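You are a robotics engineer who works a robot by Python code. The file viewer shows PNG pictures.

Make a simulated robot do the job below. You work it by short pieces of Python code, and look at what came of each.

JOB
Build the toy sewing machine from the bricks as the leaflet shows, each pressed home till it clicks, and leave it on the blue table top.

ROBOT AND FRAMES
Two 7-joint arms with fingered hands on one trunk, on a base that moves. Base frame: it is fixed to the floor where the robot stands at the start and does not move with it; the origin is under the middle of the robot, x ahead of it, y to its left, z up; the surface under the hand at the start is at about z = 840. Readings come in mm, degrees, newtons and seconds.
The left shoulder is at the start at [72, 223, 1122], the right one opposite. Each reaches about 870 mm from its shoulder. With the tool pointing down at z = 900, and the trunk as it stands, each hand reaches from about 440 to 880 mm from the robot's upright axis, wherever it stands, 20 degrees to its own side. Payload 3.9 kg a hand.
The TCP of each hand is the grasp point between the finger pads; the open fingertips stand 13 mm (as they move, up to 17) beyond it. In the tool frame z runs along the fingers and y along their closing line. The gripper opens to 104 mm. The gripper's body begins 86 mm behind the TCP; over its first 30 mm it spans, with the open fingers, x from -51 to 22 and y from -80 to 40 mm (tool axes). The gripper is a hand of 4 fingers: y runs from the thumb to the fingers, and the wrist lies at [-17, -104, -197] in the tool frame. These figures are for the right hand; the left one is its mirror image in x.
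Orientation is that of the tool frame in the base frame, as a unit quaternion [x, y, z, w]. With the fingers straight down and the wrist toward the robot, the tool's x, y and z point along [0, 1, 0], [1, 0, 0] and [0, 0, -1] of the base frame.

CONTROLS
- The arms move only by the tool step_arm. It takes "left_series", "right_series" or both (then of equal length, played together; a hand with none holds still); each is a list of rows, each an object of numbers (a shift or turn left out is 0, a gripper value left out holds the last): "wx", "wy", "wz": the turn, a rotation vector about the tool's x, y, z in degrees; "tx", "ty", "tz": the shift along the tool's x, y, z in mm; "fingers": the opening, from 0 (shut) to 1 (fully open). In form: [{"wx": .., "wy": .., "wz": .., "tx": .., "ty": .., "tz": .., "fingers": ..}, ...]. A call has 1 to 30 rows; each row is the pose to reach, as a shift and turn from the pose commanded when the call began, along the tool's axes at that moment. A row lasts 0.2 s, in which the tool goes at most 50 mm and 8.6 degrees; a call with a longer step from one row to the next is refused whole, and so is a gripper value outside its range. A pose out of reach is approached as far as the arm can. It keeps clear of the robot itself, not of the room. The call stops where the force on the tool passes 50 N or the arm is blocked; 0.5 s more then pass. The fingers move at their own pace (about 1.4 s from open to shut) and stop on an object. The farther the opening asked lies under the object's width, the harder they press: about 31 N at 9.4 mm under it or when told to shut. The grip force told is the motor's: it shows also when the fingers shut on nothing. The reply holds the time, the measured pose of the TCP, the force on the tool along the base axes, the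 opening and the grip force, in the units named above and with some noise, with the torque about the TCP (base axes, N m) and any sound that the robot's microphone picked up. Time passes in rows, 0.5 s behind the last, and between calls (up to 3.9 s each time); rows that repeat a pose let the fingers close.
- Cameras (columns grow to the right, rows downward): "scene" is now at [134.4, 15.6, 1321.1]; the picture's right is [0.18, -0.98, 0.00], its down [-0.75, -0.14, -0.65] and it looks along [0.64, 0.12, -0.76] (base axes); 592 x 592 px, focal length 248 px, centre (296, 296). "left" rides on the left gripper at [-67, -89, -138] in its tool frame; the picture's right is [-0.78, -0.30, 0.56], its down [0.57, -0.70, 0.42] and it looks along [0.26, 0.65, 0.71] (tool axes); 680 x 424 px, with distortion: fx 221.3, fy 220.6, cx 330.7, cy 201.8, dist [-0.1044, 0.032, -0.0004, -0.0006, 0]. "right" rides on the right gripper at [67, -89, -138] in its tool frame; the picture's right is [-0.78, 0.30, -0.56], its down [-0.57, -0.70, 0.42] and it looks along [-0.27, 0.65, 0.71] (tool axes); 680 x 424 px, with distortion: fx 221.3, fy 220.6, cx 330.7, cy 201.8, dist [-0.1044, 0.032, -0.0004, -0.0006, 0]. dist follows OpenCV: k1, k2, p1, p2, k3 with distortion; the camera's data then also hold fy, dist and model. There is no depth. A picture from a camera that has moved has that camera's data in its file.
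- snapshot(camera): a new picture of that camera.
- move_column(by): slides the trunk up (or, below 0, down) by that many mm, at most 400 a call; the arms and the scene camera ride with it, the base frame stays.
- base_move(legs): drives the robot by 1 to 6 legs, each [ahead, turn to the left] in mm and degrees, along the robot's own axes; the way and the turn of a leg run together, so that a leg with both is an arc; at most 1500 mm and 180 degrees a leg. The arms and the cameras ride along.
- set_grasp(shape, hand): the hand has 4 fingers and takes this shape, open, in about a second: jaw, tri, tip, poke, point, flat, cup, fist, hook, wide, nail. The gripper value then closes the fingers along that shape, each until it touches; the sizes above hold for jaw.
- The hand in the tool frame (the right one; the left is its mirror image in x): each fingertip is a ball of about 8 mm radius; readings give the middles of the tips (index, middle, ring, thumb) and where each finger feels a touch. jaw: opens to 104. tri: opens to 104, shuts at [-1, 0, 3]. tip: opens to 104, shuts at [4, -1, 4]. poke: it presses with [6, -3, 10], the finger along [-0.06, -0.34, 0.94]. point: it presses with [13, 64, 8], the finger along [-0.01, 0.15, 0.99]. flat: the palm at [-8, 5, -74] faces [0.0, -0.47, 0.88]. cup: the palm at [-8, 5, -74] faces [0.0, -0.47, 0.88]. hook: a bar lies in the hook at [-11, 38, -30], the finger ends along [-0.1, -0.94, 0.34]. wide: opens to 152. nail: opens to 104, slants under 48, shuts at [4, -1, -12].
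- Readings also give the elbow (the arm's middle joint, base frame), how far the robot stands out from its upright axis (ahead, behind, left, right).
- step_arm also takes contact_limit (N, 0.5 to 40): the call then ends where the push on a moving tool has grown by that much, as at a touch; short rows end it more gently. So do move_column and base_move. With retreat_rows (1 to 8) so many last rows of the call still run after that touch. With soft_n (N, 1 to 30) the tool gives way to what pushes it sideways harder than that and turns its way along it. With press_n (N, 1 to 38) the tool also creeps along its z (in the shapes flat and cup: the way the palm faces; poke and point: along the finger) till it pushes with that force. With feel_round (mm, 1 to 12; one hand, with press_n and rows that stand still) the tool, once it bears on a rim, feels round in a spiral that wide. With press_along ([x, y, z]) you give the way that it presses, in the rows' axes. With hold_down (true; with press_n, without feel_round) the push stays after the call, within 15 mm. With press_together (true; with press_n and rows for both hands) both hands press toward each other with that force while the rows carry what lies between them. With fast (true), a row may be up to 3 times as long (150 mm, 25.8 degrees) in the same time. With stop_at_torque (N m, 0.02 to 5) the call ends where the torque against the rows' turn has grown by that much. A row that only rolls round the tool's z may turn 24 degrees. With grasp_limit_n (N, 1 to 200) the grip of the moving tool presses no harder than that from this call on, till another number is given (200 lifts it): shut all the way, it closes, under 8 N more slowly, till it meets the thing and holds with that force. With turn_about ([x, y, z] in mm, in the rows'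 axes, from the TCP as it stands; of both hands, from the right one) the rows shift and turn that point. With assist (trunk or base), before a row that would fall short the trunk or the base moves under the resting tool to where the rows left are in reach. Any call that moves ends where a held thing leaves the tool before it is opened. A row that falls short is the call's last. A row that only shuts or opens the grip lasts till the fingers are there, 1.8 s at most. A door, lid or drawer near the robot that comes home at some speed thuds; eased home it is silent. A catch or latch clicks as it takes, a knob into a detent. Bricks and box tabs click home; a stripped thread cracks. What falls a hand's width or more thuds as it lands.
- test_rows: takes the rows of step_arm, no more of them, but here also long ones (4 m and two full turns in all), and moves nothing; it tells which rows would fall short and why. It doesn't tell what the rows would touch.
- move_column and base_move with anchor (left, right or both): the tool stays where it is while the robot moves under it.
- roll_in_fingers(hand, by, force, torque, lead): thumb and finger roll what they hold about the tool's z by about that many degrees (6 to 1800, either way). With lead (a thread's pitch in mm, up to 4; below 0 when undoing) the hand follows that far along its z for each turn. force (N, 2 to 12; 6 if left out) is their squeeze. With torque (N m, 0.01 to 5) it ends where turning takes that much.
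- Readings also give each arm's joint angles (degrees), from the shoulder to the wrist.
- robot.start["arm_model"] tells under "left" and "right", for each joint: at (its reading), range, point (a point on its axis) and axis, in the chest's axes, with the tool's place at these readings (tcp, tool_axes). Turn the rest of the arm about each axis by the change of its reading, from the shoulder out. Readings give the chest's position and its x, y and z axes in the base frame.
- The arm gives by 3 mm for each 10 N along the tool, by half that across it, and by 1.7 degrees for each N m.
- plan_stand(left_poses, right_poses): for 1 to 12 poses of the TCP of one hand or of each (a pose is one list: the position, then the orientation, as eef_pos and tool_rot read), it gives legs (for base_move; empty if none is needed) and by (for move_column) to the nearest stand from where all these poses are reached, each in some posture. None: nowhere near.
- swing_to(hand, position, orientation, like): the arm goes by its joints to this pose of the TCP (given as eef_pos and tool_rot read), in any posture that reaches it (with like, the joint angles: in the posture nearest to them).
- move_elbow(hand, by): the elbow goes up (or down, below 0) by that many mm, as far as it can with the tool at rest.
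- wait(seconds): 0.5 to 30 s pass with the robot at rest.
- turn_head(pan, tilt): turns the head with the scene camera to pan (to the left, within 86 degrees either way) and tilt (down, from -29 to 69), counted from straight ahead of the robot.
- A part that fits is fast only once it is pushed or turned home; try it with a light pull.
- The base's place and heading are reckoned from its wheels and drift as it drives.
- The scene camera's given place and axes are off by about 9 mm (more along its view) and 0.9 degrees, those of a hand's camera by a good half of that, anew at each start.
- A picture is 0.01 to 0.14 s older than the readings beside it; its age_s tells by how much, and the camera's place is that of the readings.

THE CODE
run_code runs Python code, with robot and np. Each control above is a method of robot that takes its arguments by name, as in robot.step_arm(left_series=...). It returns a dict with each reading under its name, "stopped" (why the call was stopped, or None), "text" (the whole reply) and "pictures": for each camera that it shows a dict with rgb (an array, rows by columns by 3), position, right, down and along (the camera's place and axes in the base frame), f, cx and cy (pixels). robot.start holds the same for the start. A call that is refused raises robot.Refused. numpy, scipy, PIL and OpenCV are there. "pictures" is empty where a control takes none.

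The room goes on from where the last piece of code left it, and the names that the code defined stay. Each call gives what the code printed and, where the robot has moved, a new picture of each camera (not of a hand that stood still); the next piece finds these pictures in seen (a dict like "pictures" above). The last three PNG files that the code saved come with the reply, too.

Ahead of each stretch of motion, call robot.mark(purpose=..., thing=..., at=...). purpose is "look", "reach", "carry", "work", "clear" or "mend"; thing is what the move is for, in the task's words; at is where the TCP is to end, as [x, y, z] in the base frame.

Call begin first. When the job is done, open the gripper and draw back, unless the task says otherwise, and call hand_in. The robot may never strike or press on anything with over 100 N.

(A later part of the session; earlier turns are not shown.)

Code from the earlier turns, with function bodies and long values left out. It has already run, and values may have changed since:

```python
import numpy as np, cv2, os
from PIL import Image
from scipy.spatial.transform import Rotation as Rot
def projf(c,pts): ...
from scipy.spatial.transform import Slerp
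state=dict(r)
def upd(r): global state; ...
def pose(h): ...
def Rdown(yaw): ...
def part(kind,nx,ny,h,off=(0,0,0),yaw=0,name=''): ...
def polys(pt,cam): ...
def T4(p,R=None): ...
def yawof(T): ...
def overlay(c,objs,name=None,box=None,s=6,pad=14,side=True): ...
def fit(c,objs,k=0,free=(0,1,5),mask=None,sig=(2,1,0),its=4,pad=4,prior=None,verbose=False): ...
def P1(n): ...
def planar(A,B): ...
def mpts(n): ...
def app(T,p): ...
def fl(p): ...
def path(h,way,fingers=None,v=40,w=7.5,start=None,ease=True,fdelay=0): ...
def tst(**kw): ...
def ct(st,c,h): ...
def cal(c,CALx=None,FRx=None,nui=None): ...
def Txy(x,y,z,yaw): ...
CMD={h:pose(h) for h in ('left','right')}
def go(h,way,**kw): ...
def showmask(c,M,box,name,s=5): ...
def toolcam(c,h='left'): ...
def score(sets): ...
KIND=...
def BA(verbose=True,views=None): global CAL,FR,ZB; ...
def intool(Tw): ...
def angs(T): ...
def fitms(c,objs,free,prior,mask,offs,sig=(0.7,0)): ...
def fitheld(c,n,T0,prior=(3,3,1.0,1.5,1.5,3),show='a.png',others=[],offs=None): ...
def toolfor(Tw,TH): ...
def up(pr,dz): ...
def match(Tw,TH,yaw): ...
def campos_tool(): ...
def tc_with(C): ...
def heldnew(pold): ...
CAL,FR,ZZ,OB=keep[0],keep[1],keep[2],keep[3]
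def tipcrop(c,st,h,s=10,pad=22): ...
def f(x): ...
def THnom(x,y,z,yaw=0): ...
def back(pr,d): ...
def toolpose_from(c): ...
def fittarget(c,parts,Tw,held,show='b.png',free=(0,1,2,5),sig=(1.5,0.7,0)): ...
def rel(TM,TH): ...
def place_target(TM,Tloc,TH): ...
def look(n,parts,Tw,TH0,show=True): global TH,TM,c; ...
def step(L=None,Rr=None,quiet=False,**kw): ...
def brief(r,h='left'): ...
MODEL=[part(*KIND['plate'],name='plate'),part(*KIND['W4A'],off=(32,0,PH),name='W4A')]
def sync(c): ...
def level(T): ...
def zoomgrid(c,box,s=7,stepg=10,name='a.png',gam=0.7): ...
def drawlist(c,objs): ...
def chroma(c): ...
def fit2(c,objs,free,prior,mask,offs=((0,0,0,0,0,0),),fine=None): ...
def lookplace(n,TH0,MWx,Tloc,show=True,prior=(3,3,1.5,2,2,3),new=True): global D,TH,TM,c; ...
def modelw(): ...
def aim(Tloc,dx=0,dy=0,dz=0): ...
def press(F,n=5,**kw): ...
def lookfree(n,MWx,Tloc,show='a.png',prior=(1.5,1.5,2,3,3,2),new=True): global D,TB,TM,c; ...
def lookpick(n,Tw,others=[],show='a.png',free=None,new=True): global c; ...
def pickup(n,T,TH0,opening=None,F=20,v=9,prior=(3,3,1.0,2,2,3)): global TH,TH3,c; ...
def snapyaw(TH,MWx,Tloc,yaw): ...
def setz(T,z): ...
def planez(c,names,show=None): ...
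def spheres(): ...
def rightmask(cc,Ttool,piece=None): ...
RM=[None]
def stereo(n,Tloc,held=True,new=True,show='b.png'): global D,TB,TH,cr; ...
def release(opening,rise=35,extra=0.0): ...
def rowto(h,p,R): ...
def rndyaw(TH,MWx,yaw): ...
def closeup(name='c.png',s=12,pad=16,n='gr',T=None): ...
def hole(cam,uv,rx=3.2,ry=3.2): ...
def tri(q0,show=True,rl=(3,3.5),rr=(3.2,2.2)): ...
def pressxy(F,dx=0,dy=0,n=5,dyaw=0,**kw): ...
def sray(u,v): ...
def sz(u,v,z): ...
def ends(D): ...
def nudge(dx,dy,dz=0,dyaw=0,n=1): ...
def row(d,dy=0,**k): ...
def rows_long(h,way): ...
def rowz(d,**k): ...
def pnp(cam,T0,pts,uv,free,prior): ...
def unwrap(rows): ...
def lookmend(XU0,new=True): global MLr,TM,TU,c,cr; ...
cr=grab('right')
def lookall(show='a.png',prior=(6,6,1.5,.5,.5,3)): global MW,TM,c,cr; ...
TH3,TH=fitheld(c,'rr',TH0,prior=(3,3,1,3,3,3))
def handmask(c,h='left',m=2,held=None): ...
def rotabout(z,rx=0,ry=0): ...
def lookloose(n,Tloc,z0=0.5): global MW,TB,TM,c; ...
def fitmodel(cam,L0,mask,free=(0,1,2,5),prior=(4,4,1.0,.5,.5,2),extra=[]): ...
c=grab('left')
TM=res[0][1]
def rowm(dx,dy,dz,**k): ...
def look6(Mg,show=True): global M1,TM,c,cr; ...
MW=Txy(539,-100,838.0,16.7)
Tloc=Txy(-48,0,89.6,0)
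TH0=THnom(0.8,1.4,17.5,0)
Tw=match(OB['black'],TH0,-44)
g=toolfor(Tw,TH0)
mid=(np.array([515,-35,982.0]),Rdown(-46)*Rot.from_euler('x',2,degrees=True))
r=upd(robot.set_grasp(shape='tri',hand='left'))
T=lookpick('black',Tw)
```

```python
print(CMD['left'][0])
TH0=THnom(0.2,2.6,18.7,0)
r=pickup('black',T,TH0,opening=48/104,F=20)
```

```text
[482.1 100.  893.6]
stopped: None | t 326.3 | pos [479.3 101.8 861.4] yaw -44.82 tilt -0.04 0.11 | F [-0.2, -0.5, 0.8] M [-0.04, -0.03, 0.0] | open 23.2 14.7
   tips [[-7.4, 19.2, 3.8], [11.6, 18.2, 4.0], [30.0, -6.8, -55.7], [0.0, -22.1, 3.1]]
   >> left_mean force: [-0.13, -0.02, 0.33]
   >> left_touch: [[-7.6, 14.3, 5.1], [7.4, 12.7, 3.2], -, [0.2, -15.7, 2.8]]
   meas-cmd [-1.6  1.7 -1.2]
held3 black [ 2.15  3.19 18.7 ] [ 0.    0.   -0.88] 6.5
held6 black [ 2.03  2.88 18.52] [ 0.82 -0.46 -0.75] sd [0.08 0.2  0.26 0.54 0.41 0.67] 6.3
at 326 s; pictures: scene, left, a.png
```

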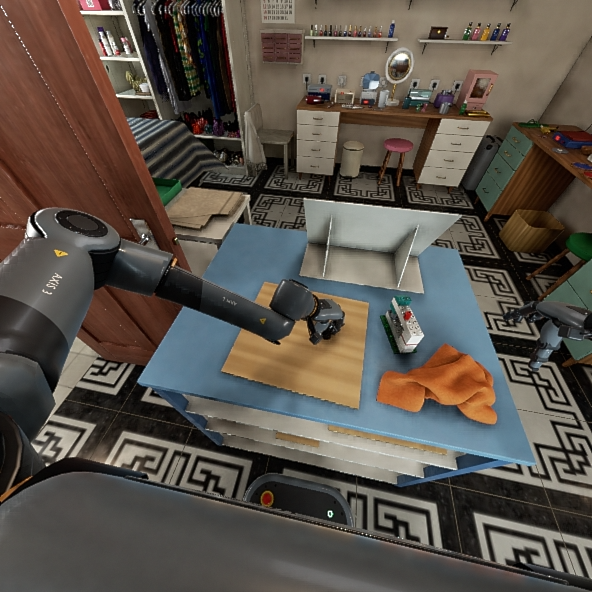

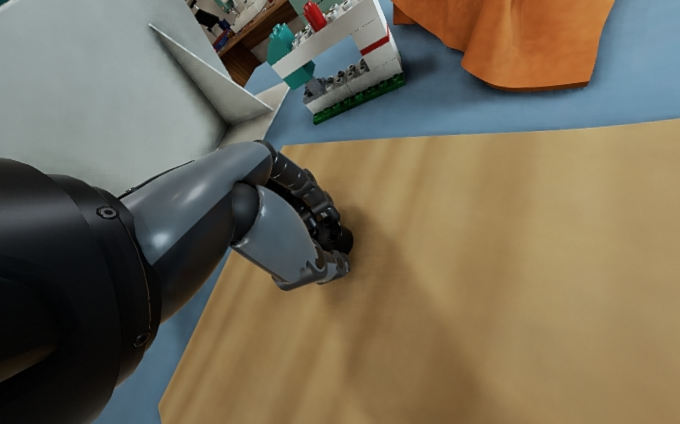

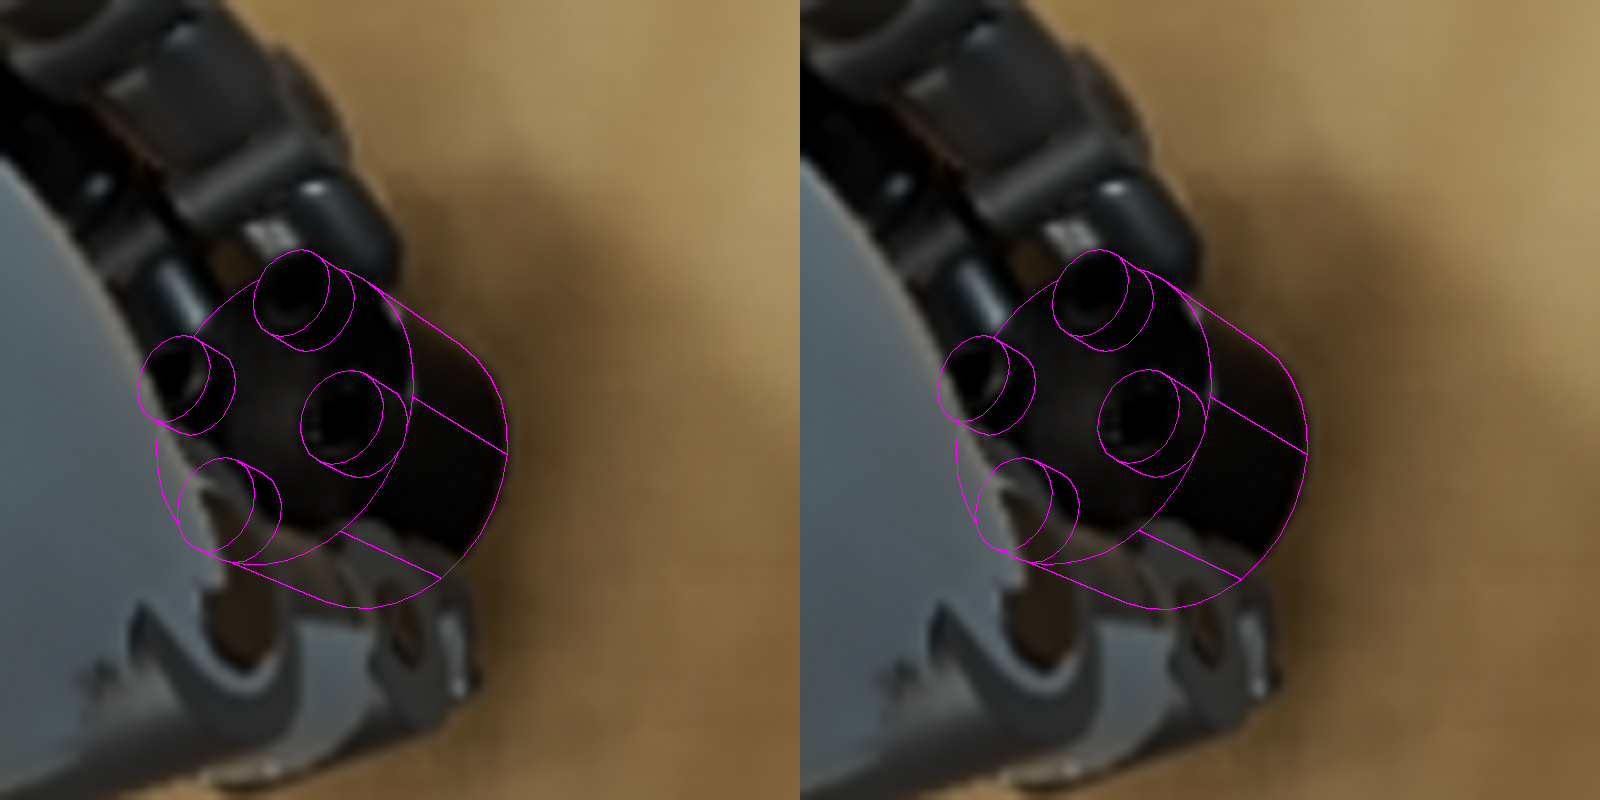

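```python
TH=snapyaw(TH3,MW,Tloc,-72)
g=toolfor(MW@Tloc,TH); print(g[0],g[1].apply([0,1,0]))
robot.mark(purpose='carry',thing='black round 2x2 brick',at=[float(x) for x in g[0]])
p0,R0=CMD['left']
sl=Slerp([0,1],Rot.concatenate([R0,g[1]]))
way=[(p0+[0,0,14],R0),(p0+[2,-35,75],sl(0.25)),(np.array([487,-30,975.]),sl(0.65)),(g[0]+[0,12,28],g[1]),up(g,14)]
rows=go('left',way,v=30)
r=step(rows)
D=lookplace('black',TH,MW,Tloc,prior=(1.5,1.5,1,1,1,2)); RM[0]=None; D=stereo('black',Tloc); closeup(n='black',s=9,pad=26)
```

```text
[ 488.4 -112.5  946.3] [ 0.3 -1.   0. ]
stopped: None | t 329.0 | pos [ 487.  -110.1  959.3] yaw -72.86 tilt 0.10 0.13 | F [-0.3, 0.7, -0.3] M [0.0, -0.02, -0.03] | open 21.6 19.8
   tips [[-7.4, 19.2, 3.8], [11.5, 17.0, 3.1], [30.4, -4.1, -64.7], [0.4, -20.9, 3.0]]
   >> left_touch: [[-6.5, 15.0, 3.6], [8.1, 13.0, 3.1], -, [-0.8, -15.9, 3.1]]
   meas-cmd [-1.4  2.4 -1. ]
held [ 1.77  3.04 18.27] [2.8  0.83 2.15] sd [0.04 0.1  0.16 0.48 0.27 0.97] 13.2
model [ 50.11   4.51 120.84] [ 0.09 -0.16 -0.62] coarse [ 50.1    4.64 121.37] -0.62 guess [ 49.93   4.82 120.83] -0.7 sd [0.04 0.03 0.07 0.03] 14.6
OFFSET [-0.61  2.16 12.83] yaw,pitch,roll [-2.79 -0.95  2.73]
left  [-0.61  2.16 12.83] [-2.79 -0.95  2.73]
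right [-0.19  5.74 13.12] [-0.83 -2.2   0.06]
BOTH  [-2.19  4.36 15.86] [-1.82 -1.58  1.4 ]
rms 15.4 11.0 right model [537.27 -99.97 836.69] 17.72
at 329 s; pictures: scene, left, a.png, b.png, c.png
```

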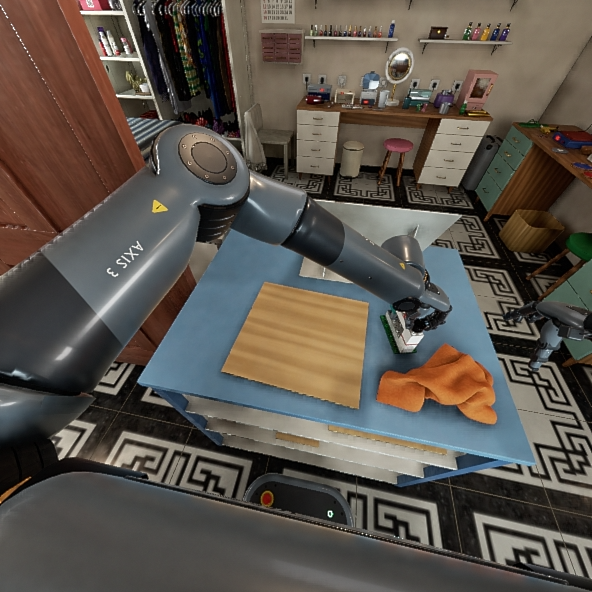

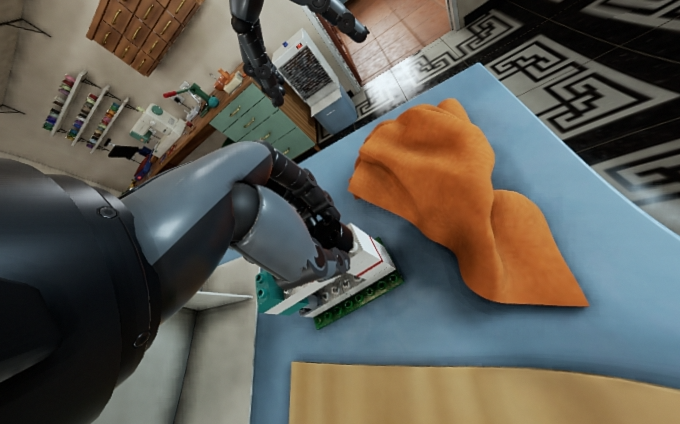

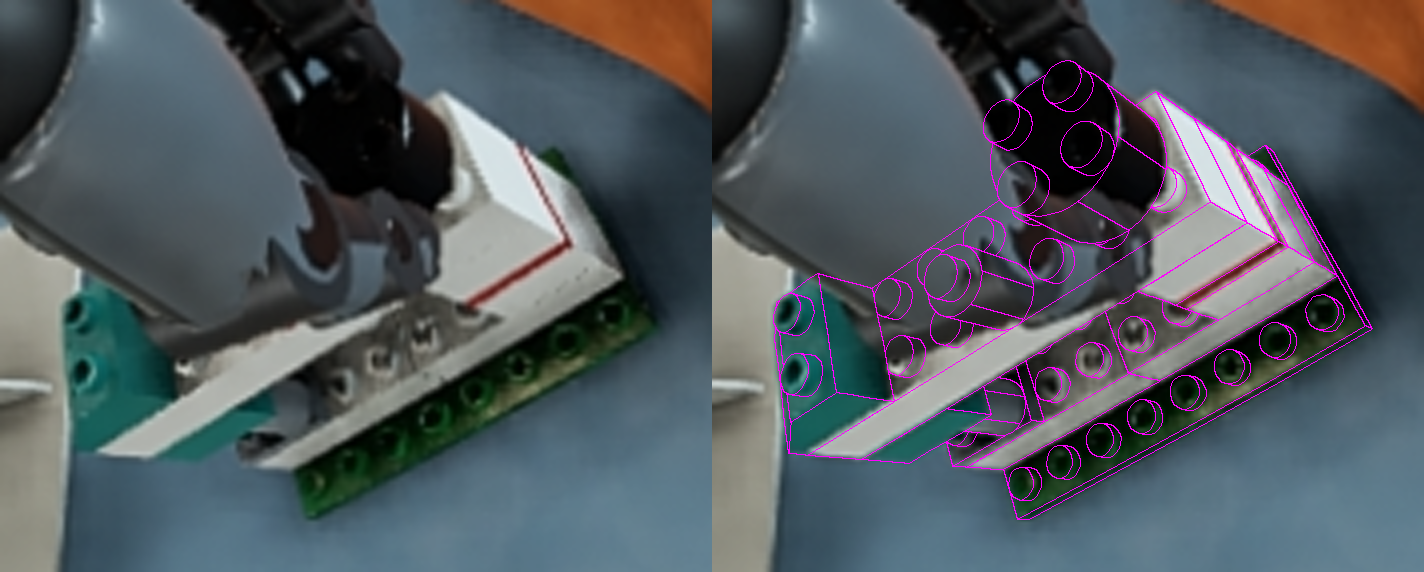

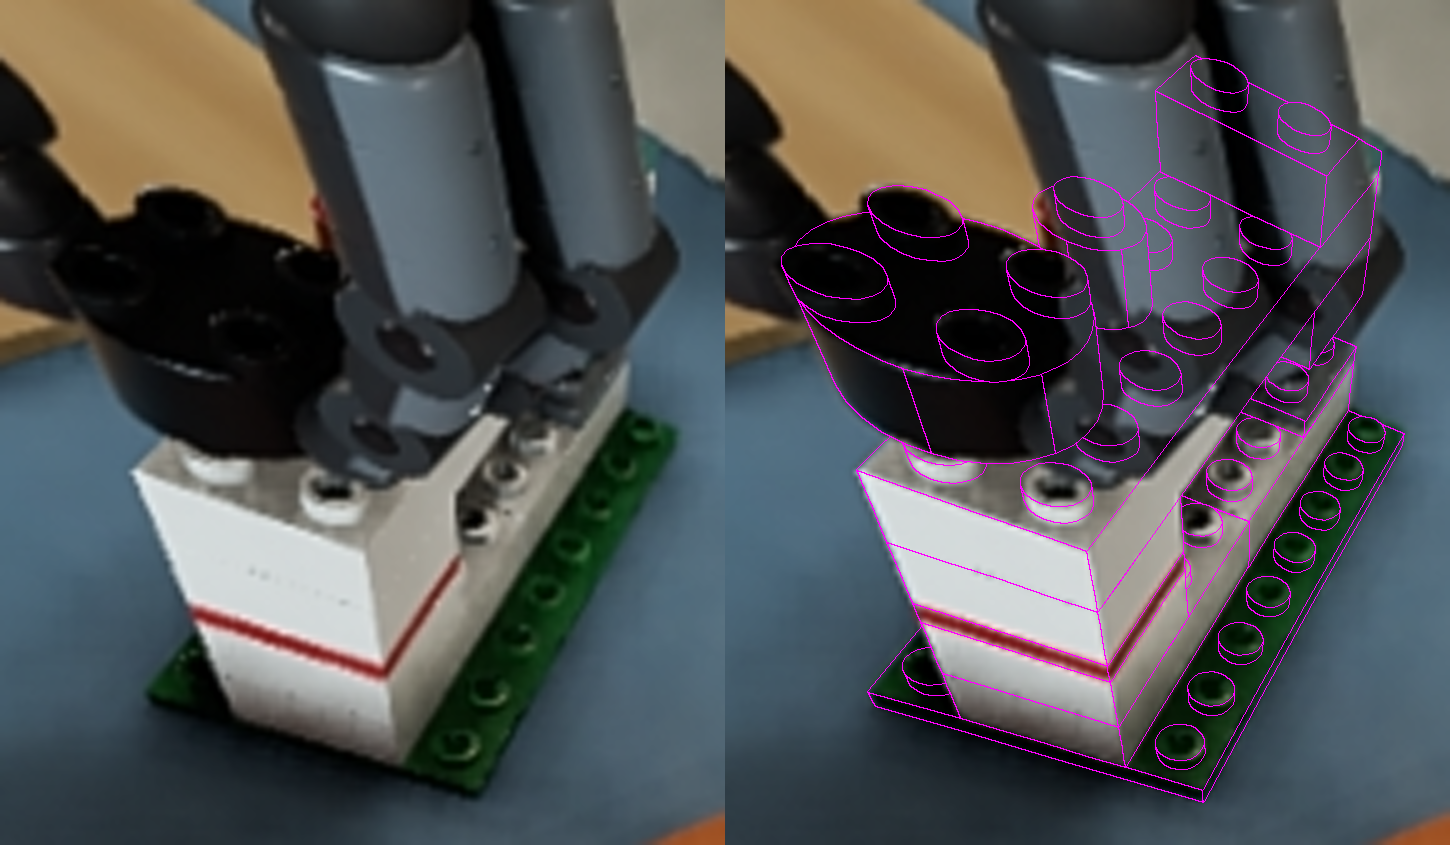

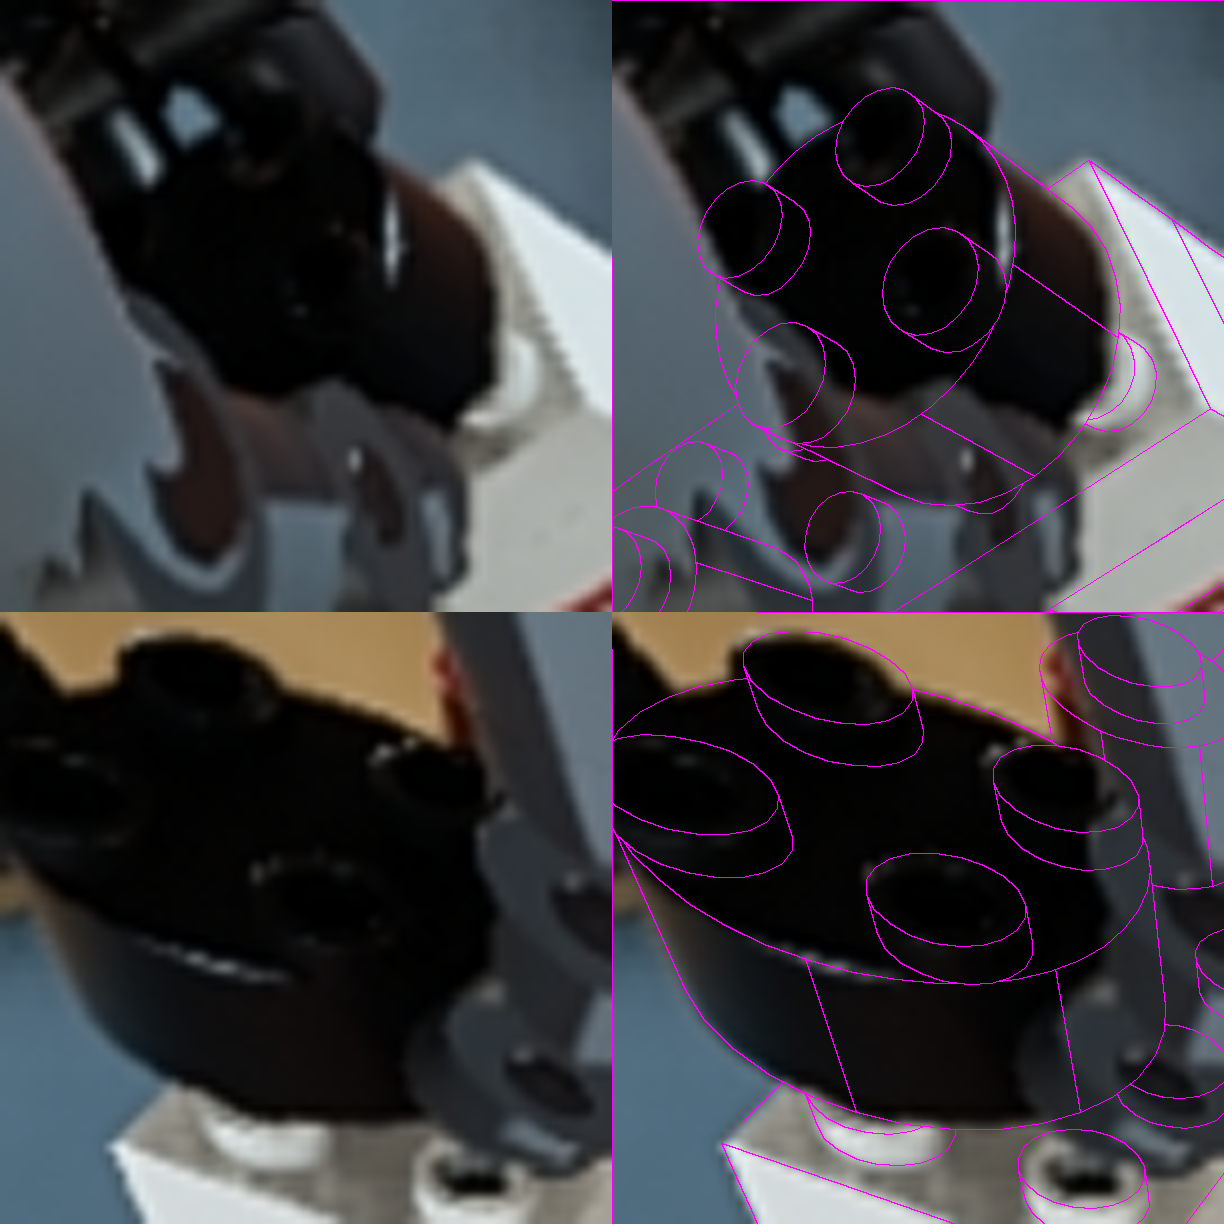

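```python
def grabf(cam,n=16):
    L=[robot.snapshot(camera=cam) for i in range(n)]
    c=dict(L[-1]['pictures'][cam]);c['f32']=np.mean([l['pictures'][cam]['rgb'].astype(np.float32) for l in L],0);c['rgb']=c['f32'].round().astype(np.uint8)
    for k in ('position','right','down','along'): c[k]=np.mean([l['pictures'][cam][k] for l in L],0)
    c['name']=cam;return c
def gam(c,g=0.5):
    d=dict(c);d['rgb']=(255*(c['f32']/255)**g).round().astype(np.uint8);return d
cL=grabf('left');cR=grabf('right')
Dm=np.linalg.inv(TM)@TH
a=overlay(toolcam(gam(cL,.4)),[(P1('black'),TH)],None,box=(300,205,370,275),s=10)
uv=projf(cal(cR),app(RM[0]@Dm,[[0,0,10]]))[0].round().astype(int)
b=overlay(cal(gam(cR,.4)),[(P1('black'),RM[0]@Dm)],None,box=(uv[0]-42,uv[1]-35,uv[0]+28,uv[1]+35),s=10)
Image.fromarray(np.concatenate([a,b],0)).save('c.png')
```

```text
at 329 s; pictures: c.png
```

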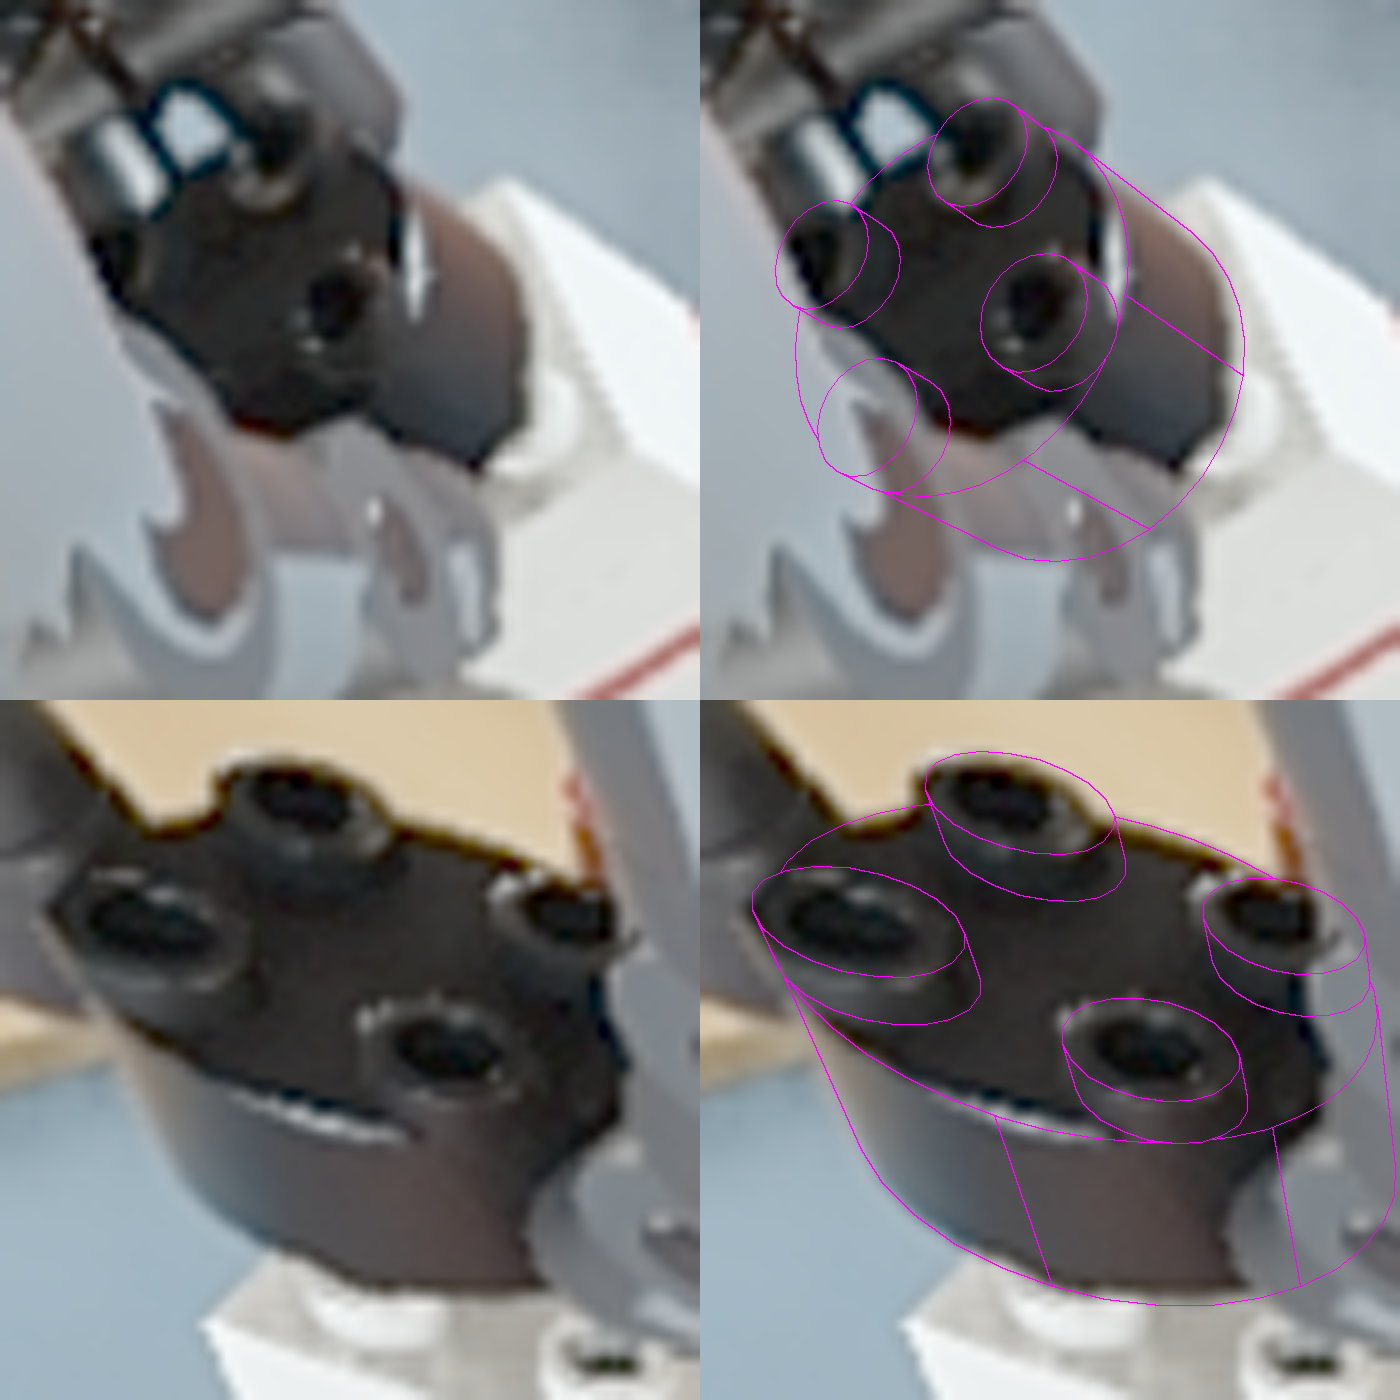

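```python
from scipy.optimize import least_squares
pl=polys(P1('black')[0],np.array([50,50,150.]))
print([(l,round(p[:,2].max(),2),round(np.hypot(*(p[:,:2]-p[:,:2].mean(0)).T).max(),2)) for l,p,h in pl][:14])
ZS=max(p[:,2].max() for l,p,h in pl)
HOLES=np.array([[8,8,ZS],[-8,8,ZS],[-8,-8,ZS],[8,-8,ZS]])
def holefit(cam,img,T,k,rh=2.9):
    """template match of a dark hole inside a lighter rim"""
    ph=np.linspace(0,2*np.pi,24,endpoint=False);g=np.sqrt(np.maximum(img.mean(2),0)).astype(np.float32)
    from scipy.ndimage import map_coordinates as mc
    def ring(r): return projf(cam,app(T,HOLES[k]+np.c_[r*np.cos(ph),r*np.sin(ph),0*ph]))
    I=np.concatenate([ring(r) for r in (0.8,1.5,2.1)]);O=np.concatenate([ring(r) for r in (3.5,4.0)]);best=None
    for dx in np.arange(-3,3.01,.1):
        for dy in np.arange(-3,3.01,.1):
            o=mc(g,[O[:,1]+dy,O[:,0]+dx],order=1);i=mc(g,[I[:,1]+dy,I[:,0]+dx],order=1)
            s=np.minimum(o,np.median(o)*1.05).mean()-i.mean()
            if best is None or s>best[0]:best=(s,dx,dy)
    return projf(cam,app(T,HOLES[k]))[0]+best[1:],best
def blackfit(D0,cL,cR,kl,kr,tilt=0.7,yawp=None):
    tc=toolcam(cL);cc=cal(cR);obs=[]
    for cam,img,M,ks in ((tc,cL['f32'],TM,kl),(cc,cR['f32'],RM[0],kr)):
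        for k in ks:
            uv,b=holefit(cam,img,M@D0,k);obs.append((cam,M,k,uv));print(cam['name'],k,np.round(uv,1),np.round(b,2))
    def mk(x): return Tloc@T4(x[:3],Rot.from_euler('xyz',x[3:],degrees=True))
    def f(x): return np.r_[np.concatenate([(projf(cam,app(M@mk(x),HOLES[k]))[0]-uv)/0.3 for cam,M,k,uv in obs]),x[3]/tilt,x[4]/tilt]
    X=np.linalg.inv(Tloc)@D0;s=least_squares(f,np.r_[X[:3,3],0,0,0])
    with np.printoptions(precision=2):print('xyz',s.x[:3],'roll,pitch,yaw',s.x[3:],'sd',np.sqrt(np.diag(np.linalg.inv(s.jac.T@s.jac))),'res px',s.fun[:-2]*.3)
    return mk(s.x)
def showblack(Dm,cL,cR,g=.5,name='c.png'):
    a=overlay(toolcam(gam(cL,g)),[(MODEL,TM),(P1('black'),TM@Dm)],None,box=(300,205,370,275),s=10)
    uv=projf(cal(cR),app(RM[0]@Dm,[[0,0,10]]))[0].round().astype(int)
    b=overlay(cal(gam(cR,g)),[(MODEL,RM[0]),(P1('black'),RM[0]@Dm)],None,box=(uv[0]-38,uv[1]-33,uv[0]+32,uv[1]+37),s=10)
    Image.fromarray(np.concatenate([a,b],0)).save(name)
print(projf(toolcam(cL),app(TH,HOLES)))
Db=blackfit(Dm,cL,cR,(1,2),(0,1,2,3))
showblack(Db,cL,cR); print((TM@Db)[:3,3],angs(TM@Db))
```

```text
[('s0', np.float64(19.2), np.float64(6.94)), ('s1', np.float64(19.2), np.float64(6.94)), ('s2', np.float64(19.2), np.float64(6.94)), ('top', np.float64(19.2), np.float64(15.9)), ('ao', np.float64(19.2), np.float64(5.9)), ('ao', np.float64(19.2), np.float64(5.9)), ('ao', np.float64(19.2), np.float64(5.9)), ('ao', np.float64(19.2), np.float64(5.9)), ('ss', np.float64(23.7), np.float64(4.7)), ('st', np.float64(23.7), np.float64(4.7)), ('si', np.float64(23.7), np.float64(2.8)), ('ss', np.float64(23.7), np.float64(4.7)), ('st', np.float64(23.7), np.float64(4.7)), ('si', np.float64(23.7), np.float64(2.8))]
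[[316.1 246.1]
 [332.8 235.7]
 [327.2 219.6]
 [311.6 229.9]]
left 1 [333.5 234.8] [ 1.6  0.7 -0.9]
left 2 [327.4 219. ] [ 2.1  0.2 -0.6]
right 0 [99.3 83.5] [ 3.7 -0.4 -2.3]
right 1 [81.1 98.5] [ 1.4 -2.6  0.8]
right 2 [111.4 110.7] [ 1.6 -1.4  0.3]
right 3 [124.8  96.6] [ 3.  -1.2 -1.5]
xyz [-2.59  4.1  16.97] roll,pitch,yaw [ 0.39 -2.88 -2.11] sd [0.26 0.25 0.17 0.55 0.58 0.47] res px [-0.26  0.19  0.06 -0.35 -1.07  1.51  0.86 -1.21 -0.07 -0.76 -0.01  0.66]
[-0.2  1.1 14.1] [0.4 2.7 1.5]
at 329 s; pictures: c.png
```

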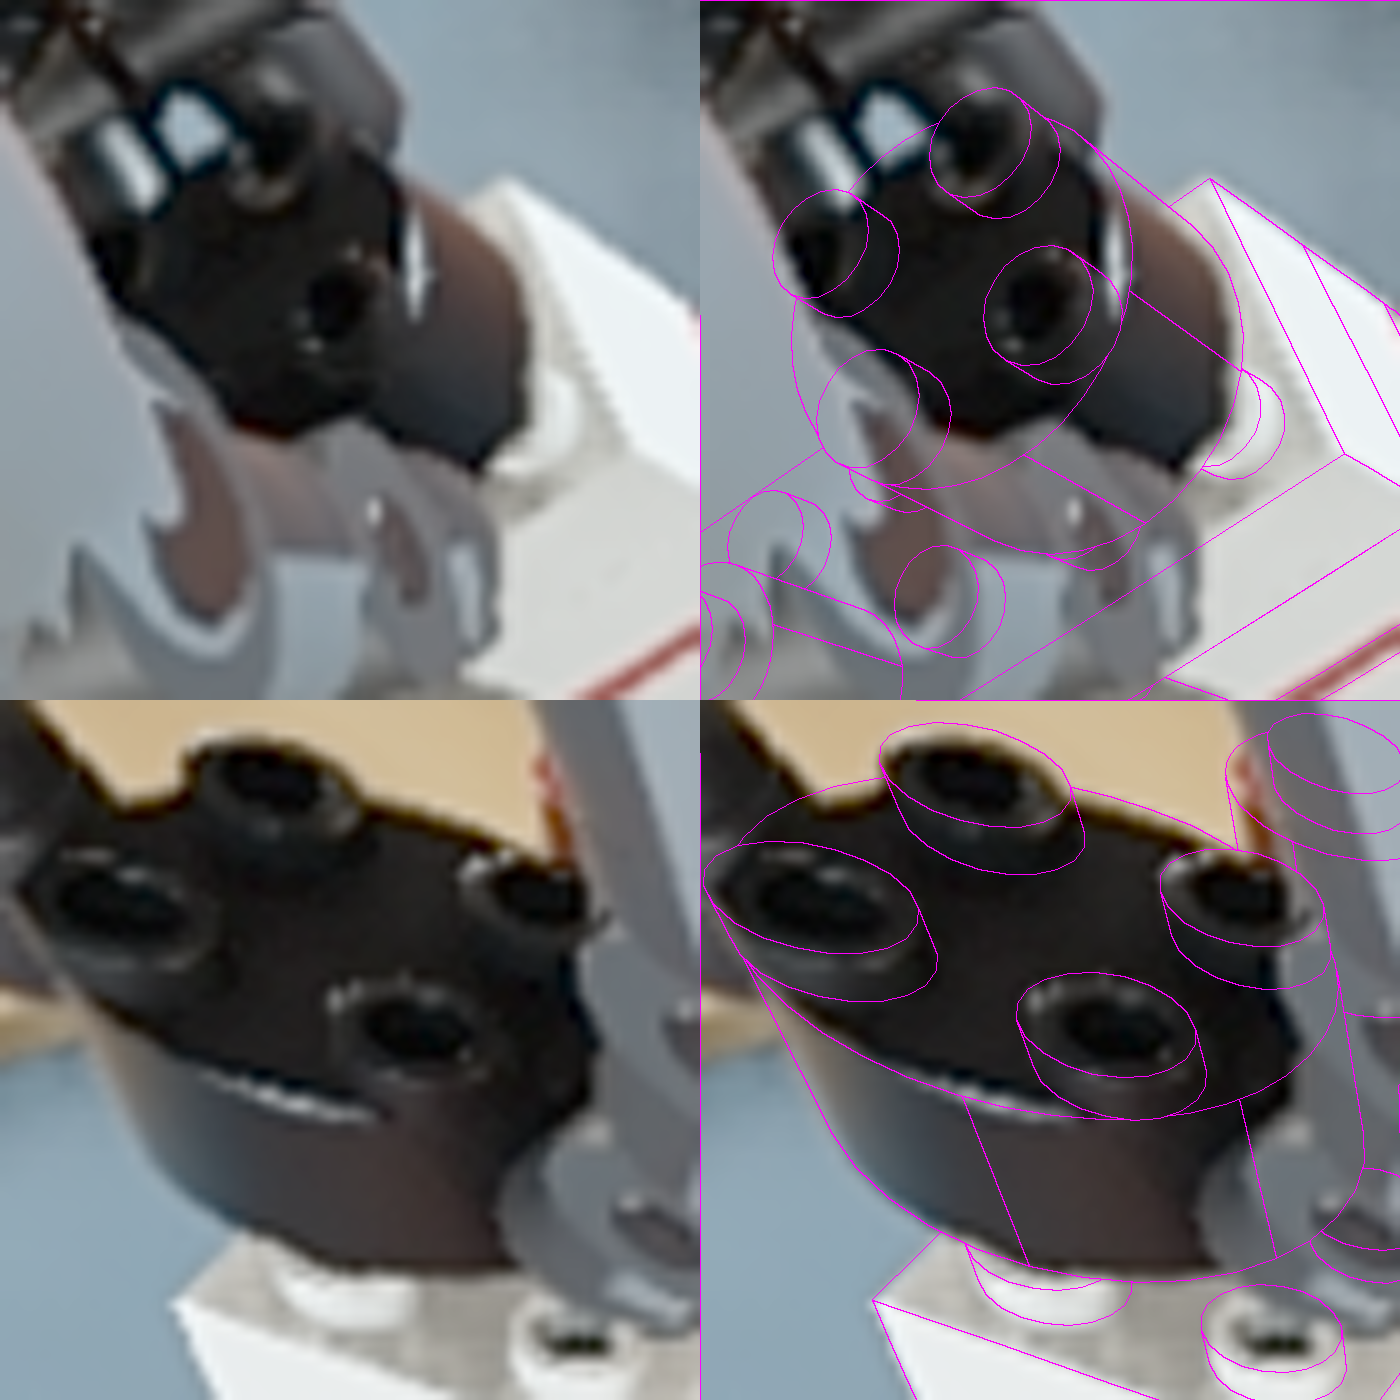

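```python
def holefit(cam,img,T,k,rh=3.7):
    ph=np.linspace(0,2*np.pi,24,endpoint=False);g=np.sqrt(np.maximum(img.mean(2),0)).astype(np.float32)
    c0=projf(cam,app(T,HOLES[k]))[0];E=projf(cam,app(T,HOLES[k]+np.c_[rh*np.cos(ph),rh*np.sin(ph),0*ph]));d=np.zeros(2);s=8
    x0,y0=(c0-16).round().astype(int);x0=max(x0,0);y0=max(y0,0);G=cv2.resize(g[y0:y0+32,x0:x0+32],None,fx=s,fy=s,interpolation=cv2.INTER_CUBIC)
    yy,xx=np.mgrid[:G.shape[0],:G.shape[1]]
    for it in range(8):
        m=np.zeros(G.shape,np.uint8);cv2.fillPoly(m,[np.round((E+d-[x0,y0]+.5)*s-.5).astype(np.int32)],1);m=m>0
        lo=np.percentile(G[m],8);hi=np.percentile(G[m],62);w=np.clip((hi-G)/(hi-lo+1e-6),0,1)*m
        uv=np.array([(w*xx).sum(),(w*yy).sum()])/w.sum();uv=(uv+.5)/s-.5+[x0,y0];d=uv-c0
    return uv,(hi-lo,*d)
Db=blackfit(Db,cL,cR,(1,2),(0,1,2,3))
Db=blackfit(Db,cL,cR,(1,2),(0,1,2,3))
showblack(Db,cL,cR); print((TM@Db)[:3,3],angs(TM@Db))
```

```text
left 1 [333.2 234.9] [ 1.2 -0.  -0. ]
left 2 [326.8 218.9] [ 1.4 -0.6  0.3]
right 0 [97.4 85.6] [ 1.4 -0.8  0.6]
right 1 [81.5 98.4] [ 0.9 -0.4  1.1]
right 2 [111.9 110.9] [1.2 0.5 1. ]
right 3 [124.3  97.3] [ 1.6 -0.5  0.1]
xyz [-3.47  4.38 16.3 ] roll,pitch,yaw [ 0.39 -0.68  0.31] sd [0.26 0.25 0.17 0.55 0.57 0.47] res px [ 0.57 -0.18  0.45  0.03 -0.14  0.21  0.46 -0.42  0.04 -0.85  0.07  0.24]
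left 1 [333.2 234.9] [ 1.2 -0.6  0.2]
left 2 [326.8 218.9] [ 1.4 -0.5 -0. ]
right 0 [97.5 85.6] [ 1.4  0.2 -0.2]
right 1 [81.5 98.4] [ 0.9 -0.5  0.4]
right 2 [111.8 110.9] [ 1.2 -0.1  0.9]
right 3 [124.3  97.3] [ 1.4 -0.1 -0.2]
xyz [-3.47  4.38 16.3 ] roll,pitch,yaw [ 0.38 -0.69  0.28] sd [0.26 0.25 0.17 0.55 0.57 0.47] res px [ 0.57 -0.17  0.46  0.02 -0.15  0.22  0.47 -0.43  0.04 -0.86  0.07  0.25]
[-1.1  0.9 14.8] [ 0.5  0.5 -0.9]
at 329 s; pictures: c.png
```

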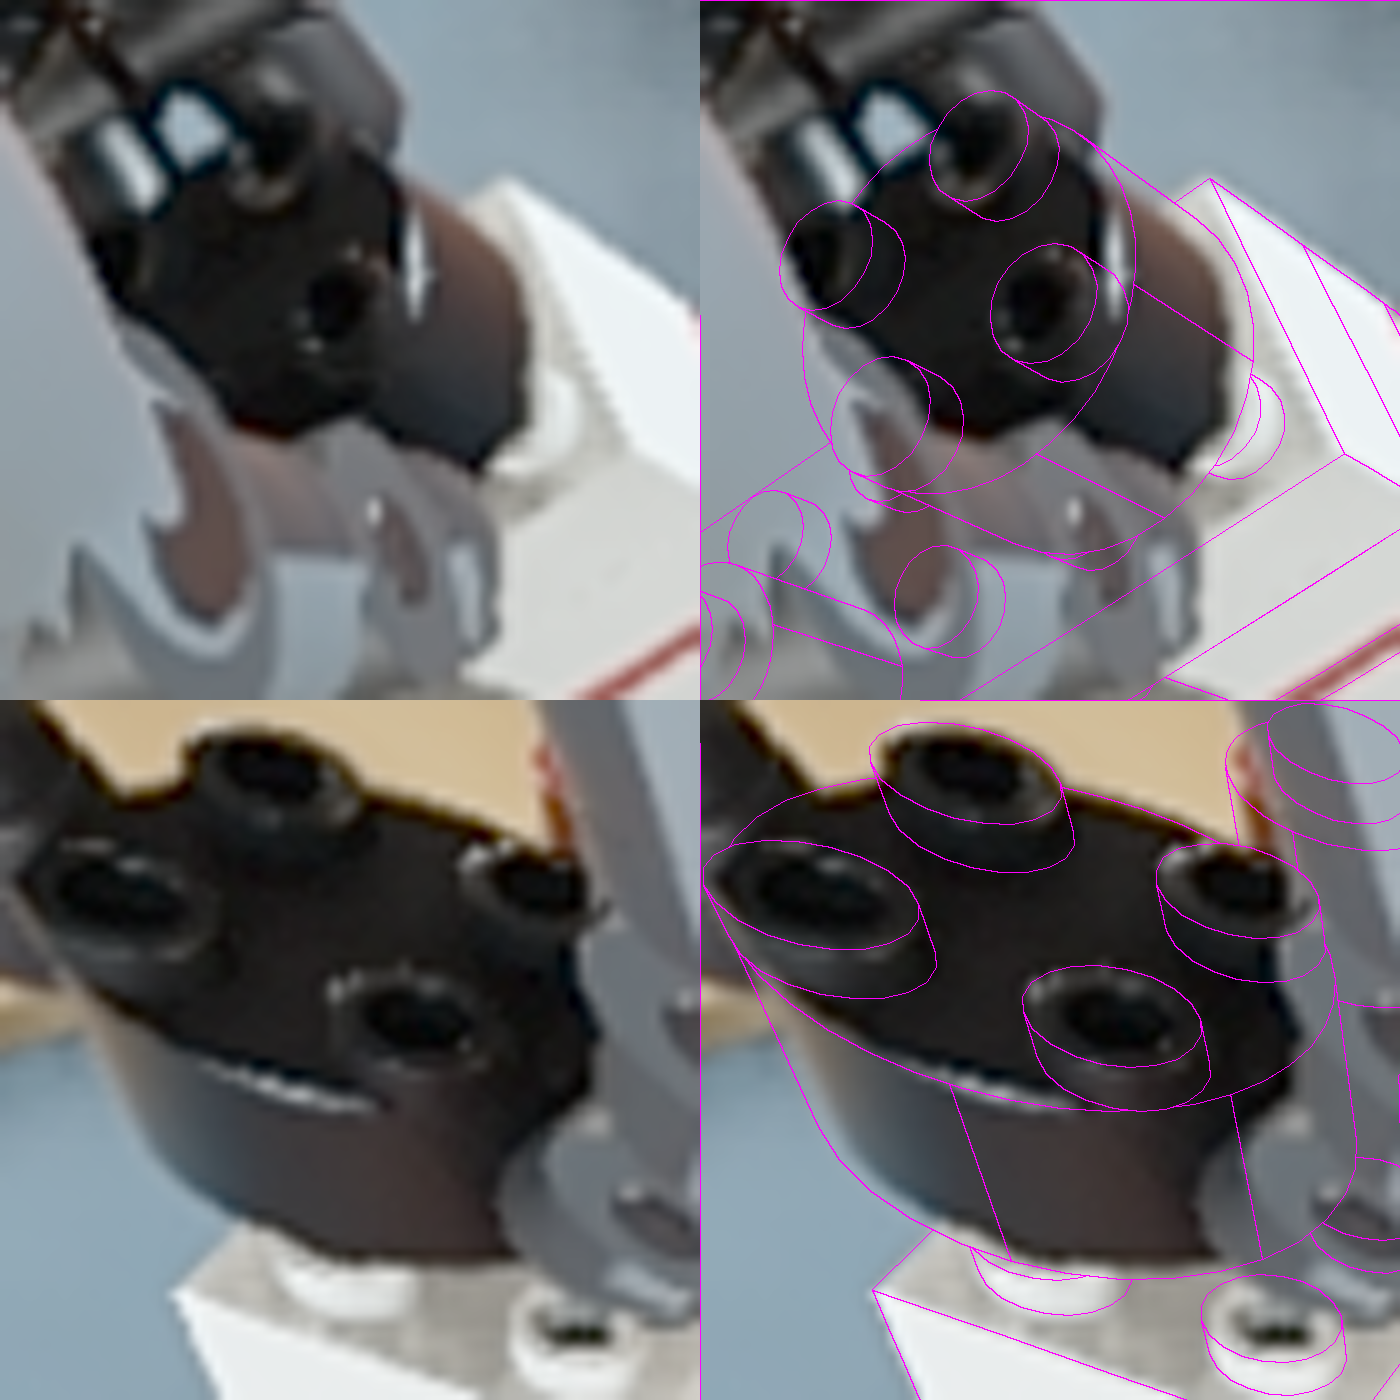

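```python
Db=Tloc@T4([-2.5,4.3,15.8],Rot.from_euler('xyz',[0.3,-1.2,-0.3],degrees=True)); TH=TM@Db
MW=modelw(); g=aim(Tloc,0.2,-0.2,7.0); print(g[0],np.degrees(g[1].as_matrix()[2,:2]))
r=step(go('left',[g],v=4))
def lookblack(kl=(1,2),kr=(0,1,2,3),tilt=0.7):
    global c,cr,cL,cR,TM,Db,TH,MW
    cL=grabf('left');cR=grabf('right');c=cL;cr=cR
    c['mask']=handmask(c,held=(P1('black'),TH))
    if abs(state['left_wrist_force'][2])<2: sync(c)
    Tc=T4(0.5*(pose('left')[0]+toolpose_from(c)[0]),Rot.concatenate([pose('left')[1],toolpose_from(c)[1]]).mean())
    TM,i=fit2(toolcam(c),[(MODEL,np.linalg.inv(Tc)@MW),(P1('black'),TH)],(0,1,2,5),(5,5,1.5,.5,.5,1.5),c['mask'])
    Dl=np.linalg.inv(TM)@TH;cc=cal(cR);M0=RM[0]
    mask=rightmask(cc,M0@np.linalg.inv(TM),(P1('black'),M0@Dl))
    M0,i2=fit2(cc,[(MODEL,M0),(P1('black'),M0@Dl)],(0,1,2,5),(4,4,1.5,1,1,2),mask)
    M0,i2=fit(cc,[(MODEL,M0),(P1('black'),M0@Dl)],free=range(6),mask=mask,sig=(0,),prior=(2,2,2,.4,.4,1),its=5);RM[0]=M0
    with np.printoptions(precision=2):
        X=np.linalg.inv(Tloc)@Dl
        print('model left',(Tc@TM)[:3,3],round(yawof(Tc@TM),2),round(i['rms'],1),'right',M0[:3,3],round(yawof(M0),2),round(i2['rms'],1),'TCP',np.linalg.inv(TM)[:3,3])
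        print('by hand pose',X[:3,3],Rot.from_matrix(X[:3,:3]).as_euler('xyz',degrees=True))
    Db=blackfit(Dl,cL,cR,kl,kr,tilt);showblack(Db,cL,cR,g=.7);print('in tool',(TM@Db)[:3,3],angs(TM@Db))
lookblack()
THk=TH.copy(); D=stereo('black',Tloc,new=False); TH=THk
```

```text
[ 491.8 -113.5  949.9] [-1.   0.4]
stopped: None | t 330.1 | pos [ 491.7 -114.1  949.4] yaw -72.39 tilt -1.12 0.52 | F [0.3, 0.8, -0.5] M [0.01, -0.01, -0.01] | open 21.6 20.4
   tips [[-7.4, 19.2, 3.8], [11.5, 17.0, 3.1], [30.4, -4.1, -64.7], [0.4, -20.9, 3.0]]
   >> left_touch: [[-6.8, 14.7, 3.6], [7.7, 13.2, 2.9], -, [-0.8, -16.1, 2.6]]
   meas-cmd [-0.1 -0.6 -0.5]
model left [ 536.78 -100.45  838.27] 17.68 15.5 right [ 536.86 -100.41  837.23] 17.76 13.4 TCP [-47.07  -0.12 111.22]
by hand pose [ 0.5  -1.17  6.34] [-0.1   0.08  0.21]
left 1 [333.1 235. ] [ 1.2 -0.2 -0.7]
left 2 [326.9 218.9] [ 1.3 -0.2 -0.8]
right 0 [112.3  97.2] [ 1.  -1.1 -0.6]
right 1 [ 99. 110.] [ 1.  -1.4  0.4]
right 2 [125.7 120.3] [ 1.  -0.6  0.5]
right 3 [136.3 107.3] [ 1.2 -0.9 -0.4]
xyz [-0.05 -0.92  7.07] roll,pitch,yaw [ 0.22 -0.36  0.86] sd [0.27 0.26 0.18 0.57 0.59 0.51] res px [ 0.55 -0.2   0.37  0.11 -0.07  0.18  0.42 -0.46 -0.   -0.58  0.09  0.07]
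in tool [-0.7  0.7 14.6] [ 0.7  1.5 -1. ]
left  [ 0.5  -1.17  6.34] [ 0.21  0.08 -0.1 ]
right [ 1.97 -0.32  5.07] [ 0.29 -0.24 -1.05]
BOTH  [ 0.53 -1.05  6.65] [ 0.25 -0.08 -0.58]
rms 13.4 9.5 right model [ 537.1  -100.18  836.56] 17.66
at 330 s; pictures: scene, left, c.png, b.png
```

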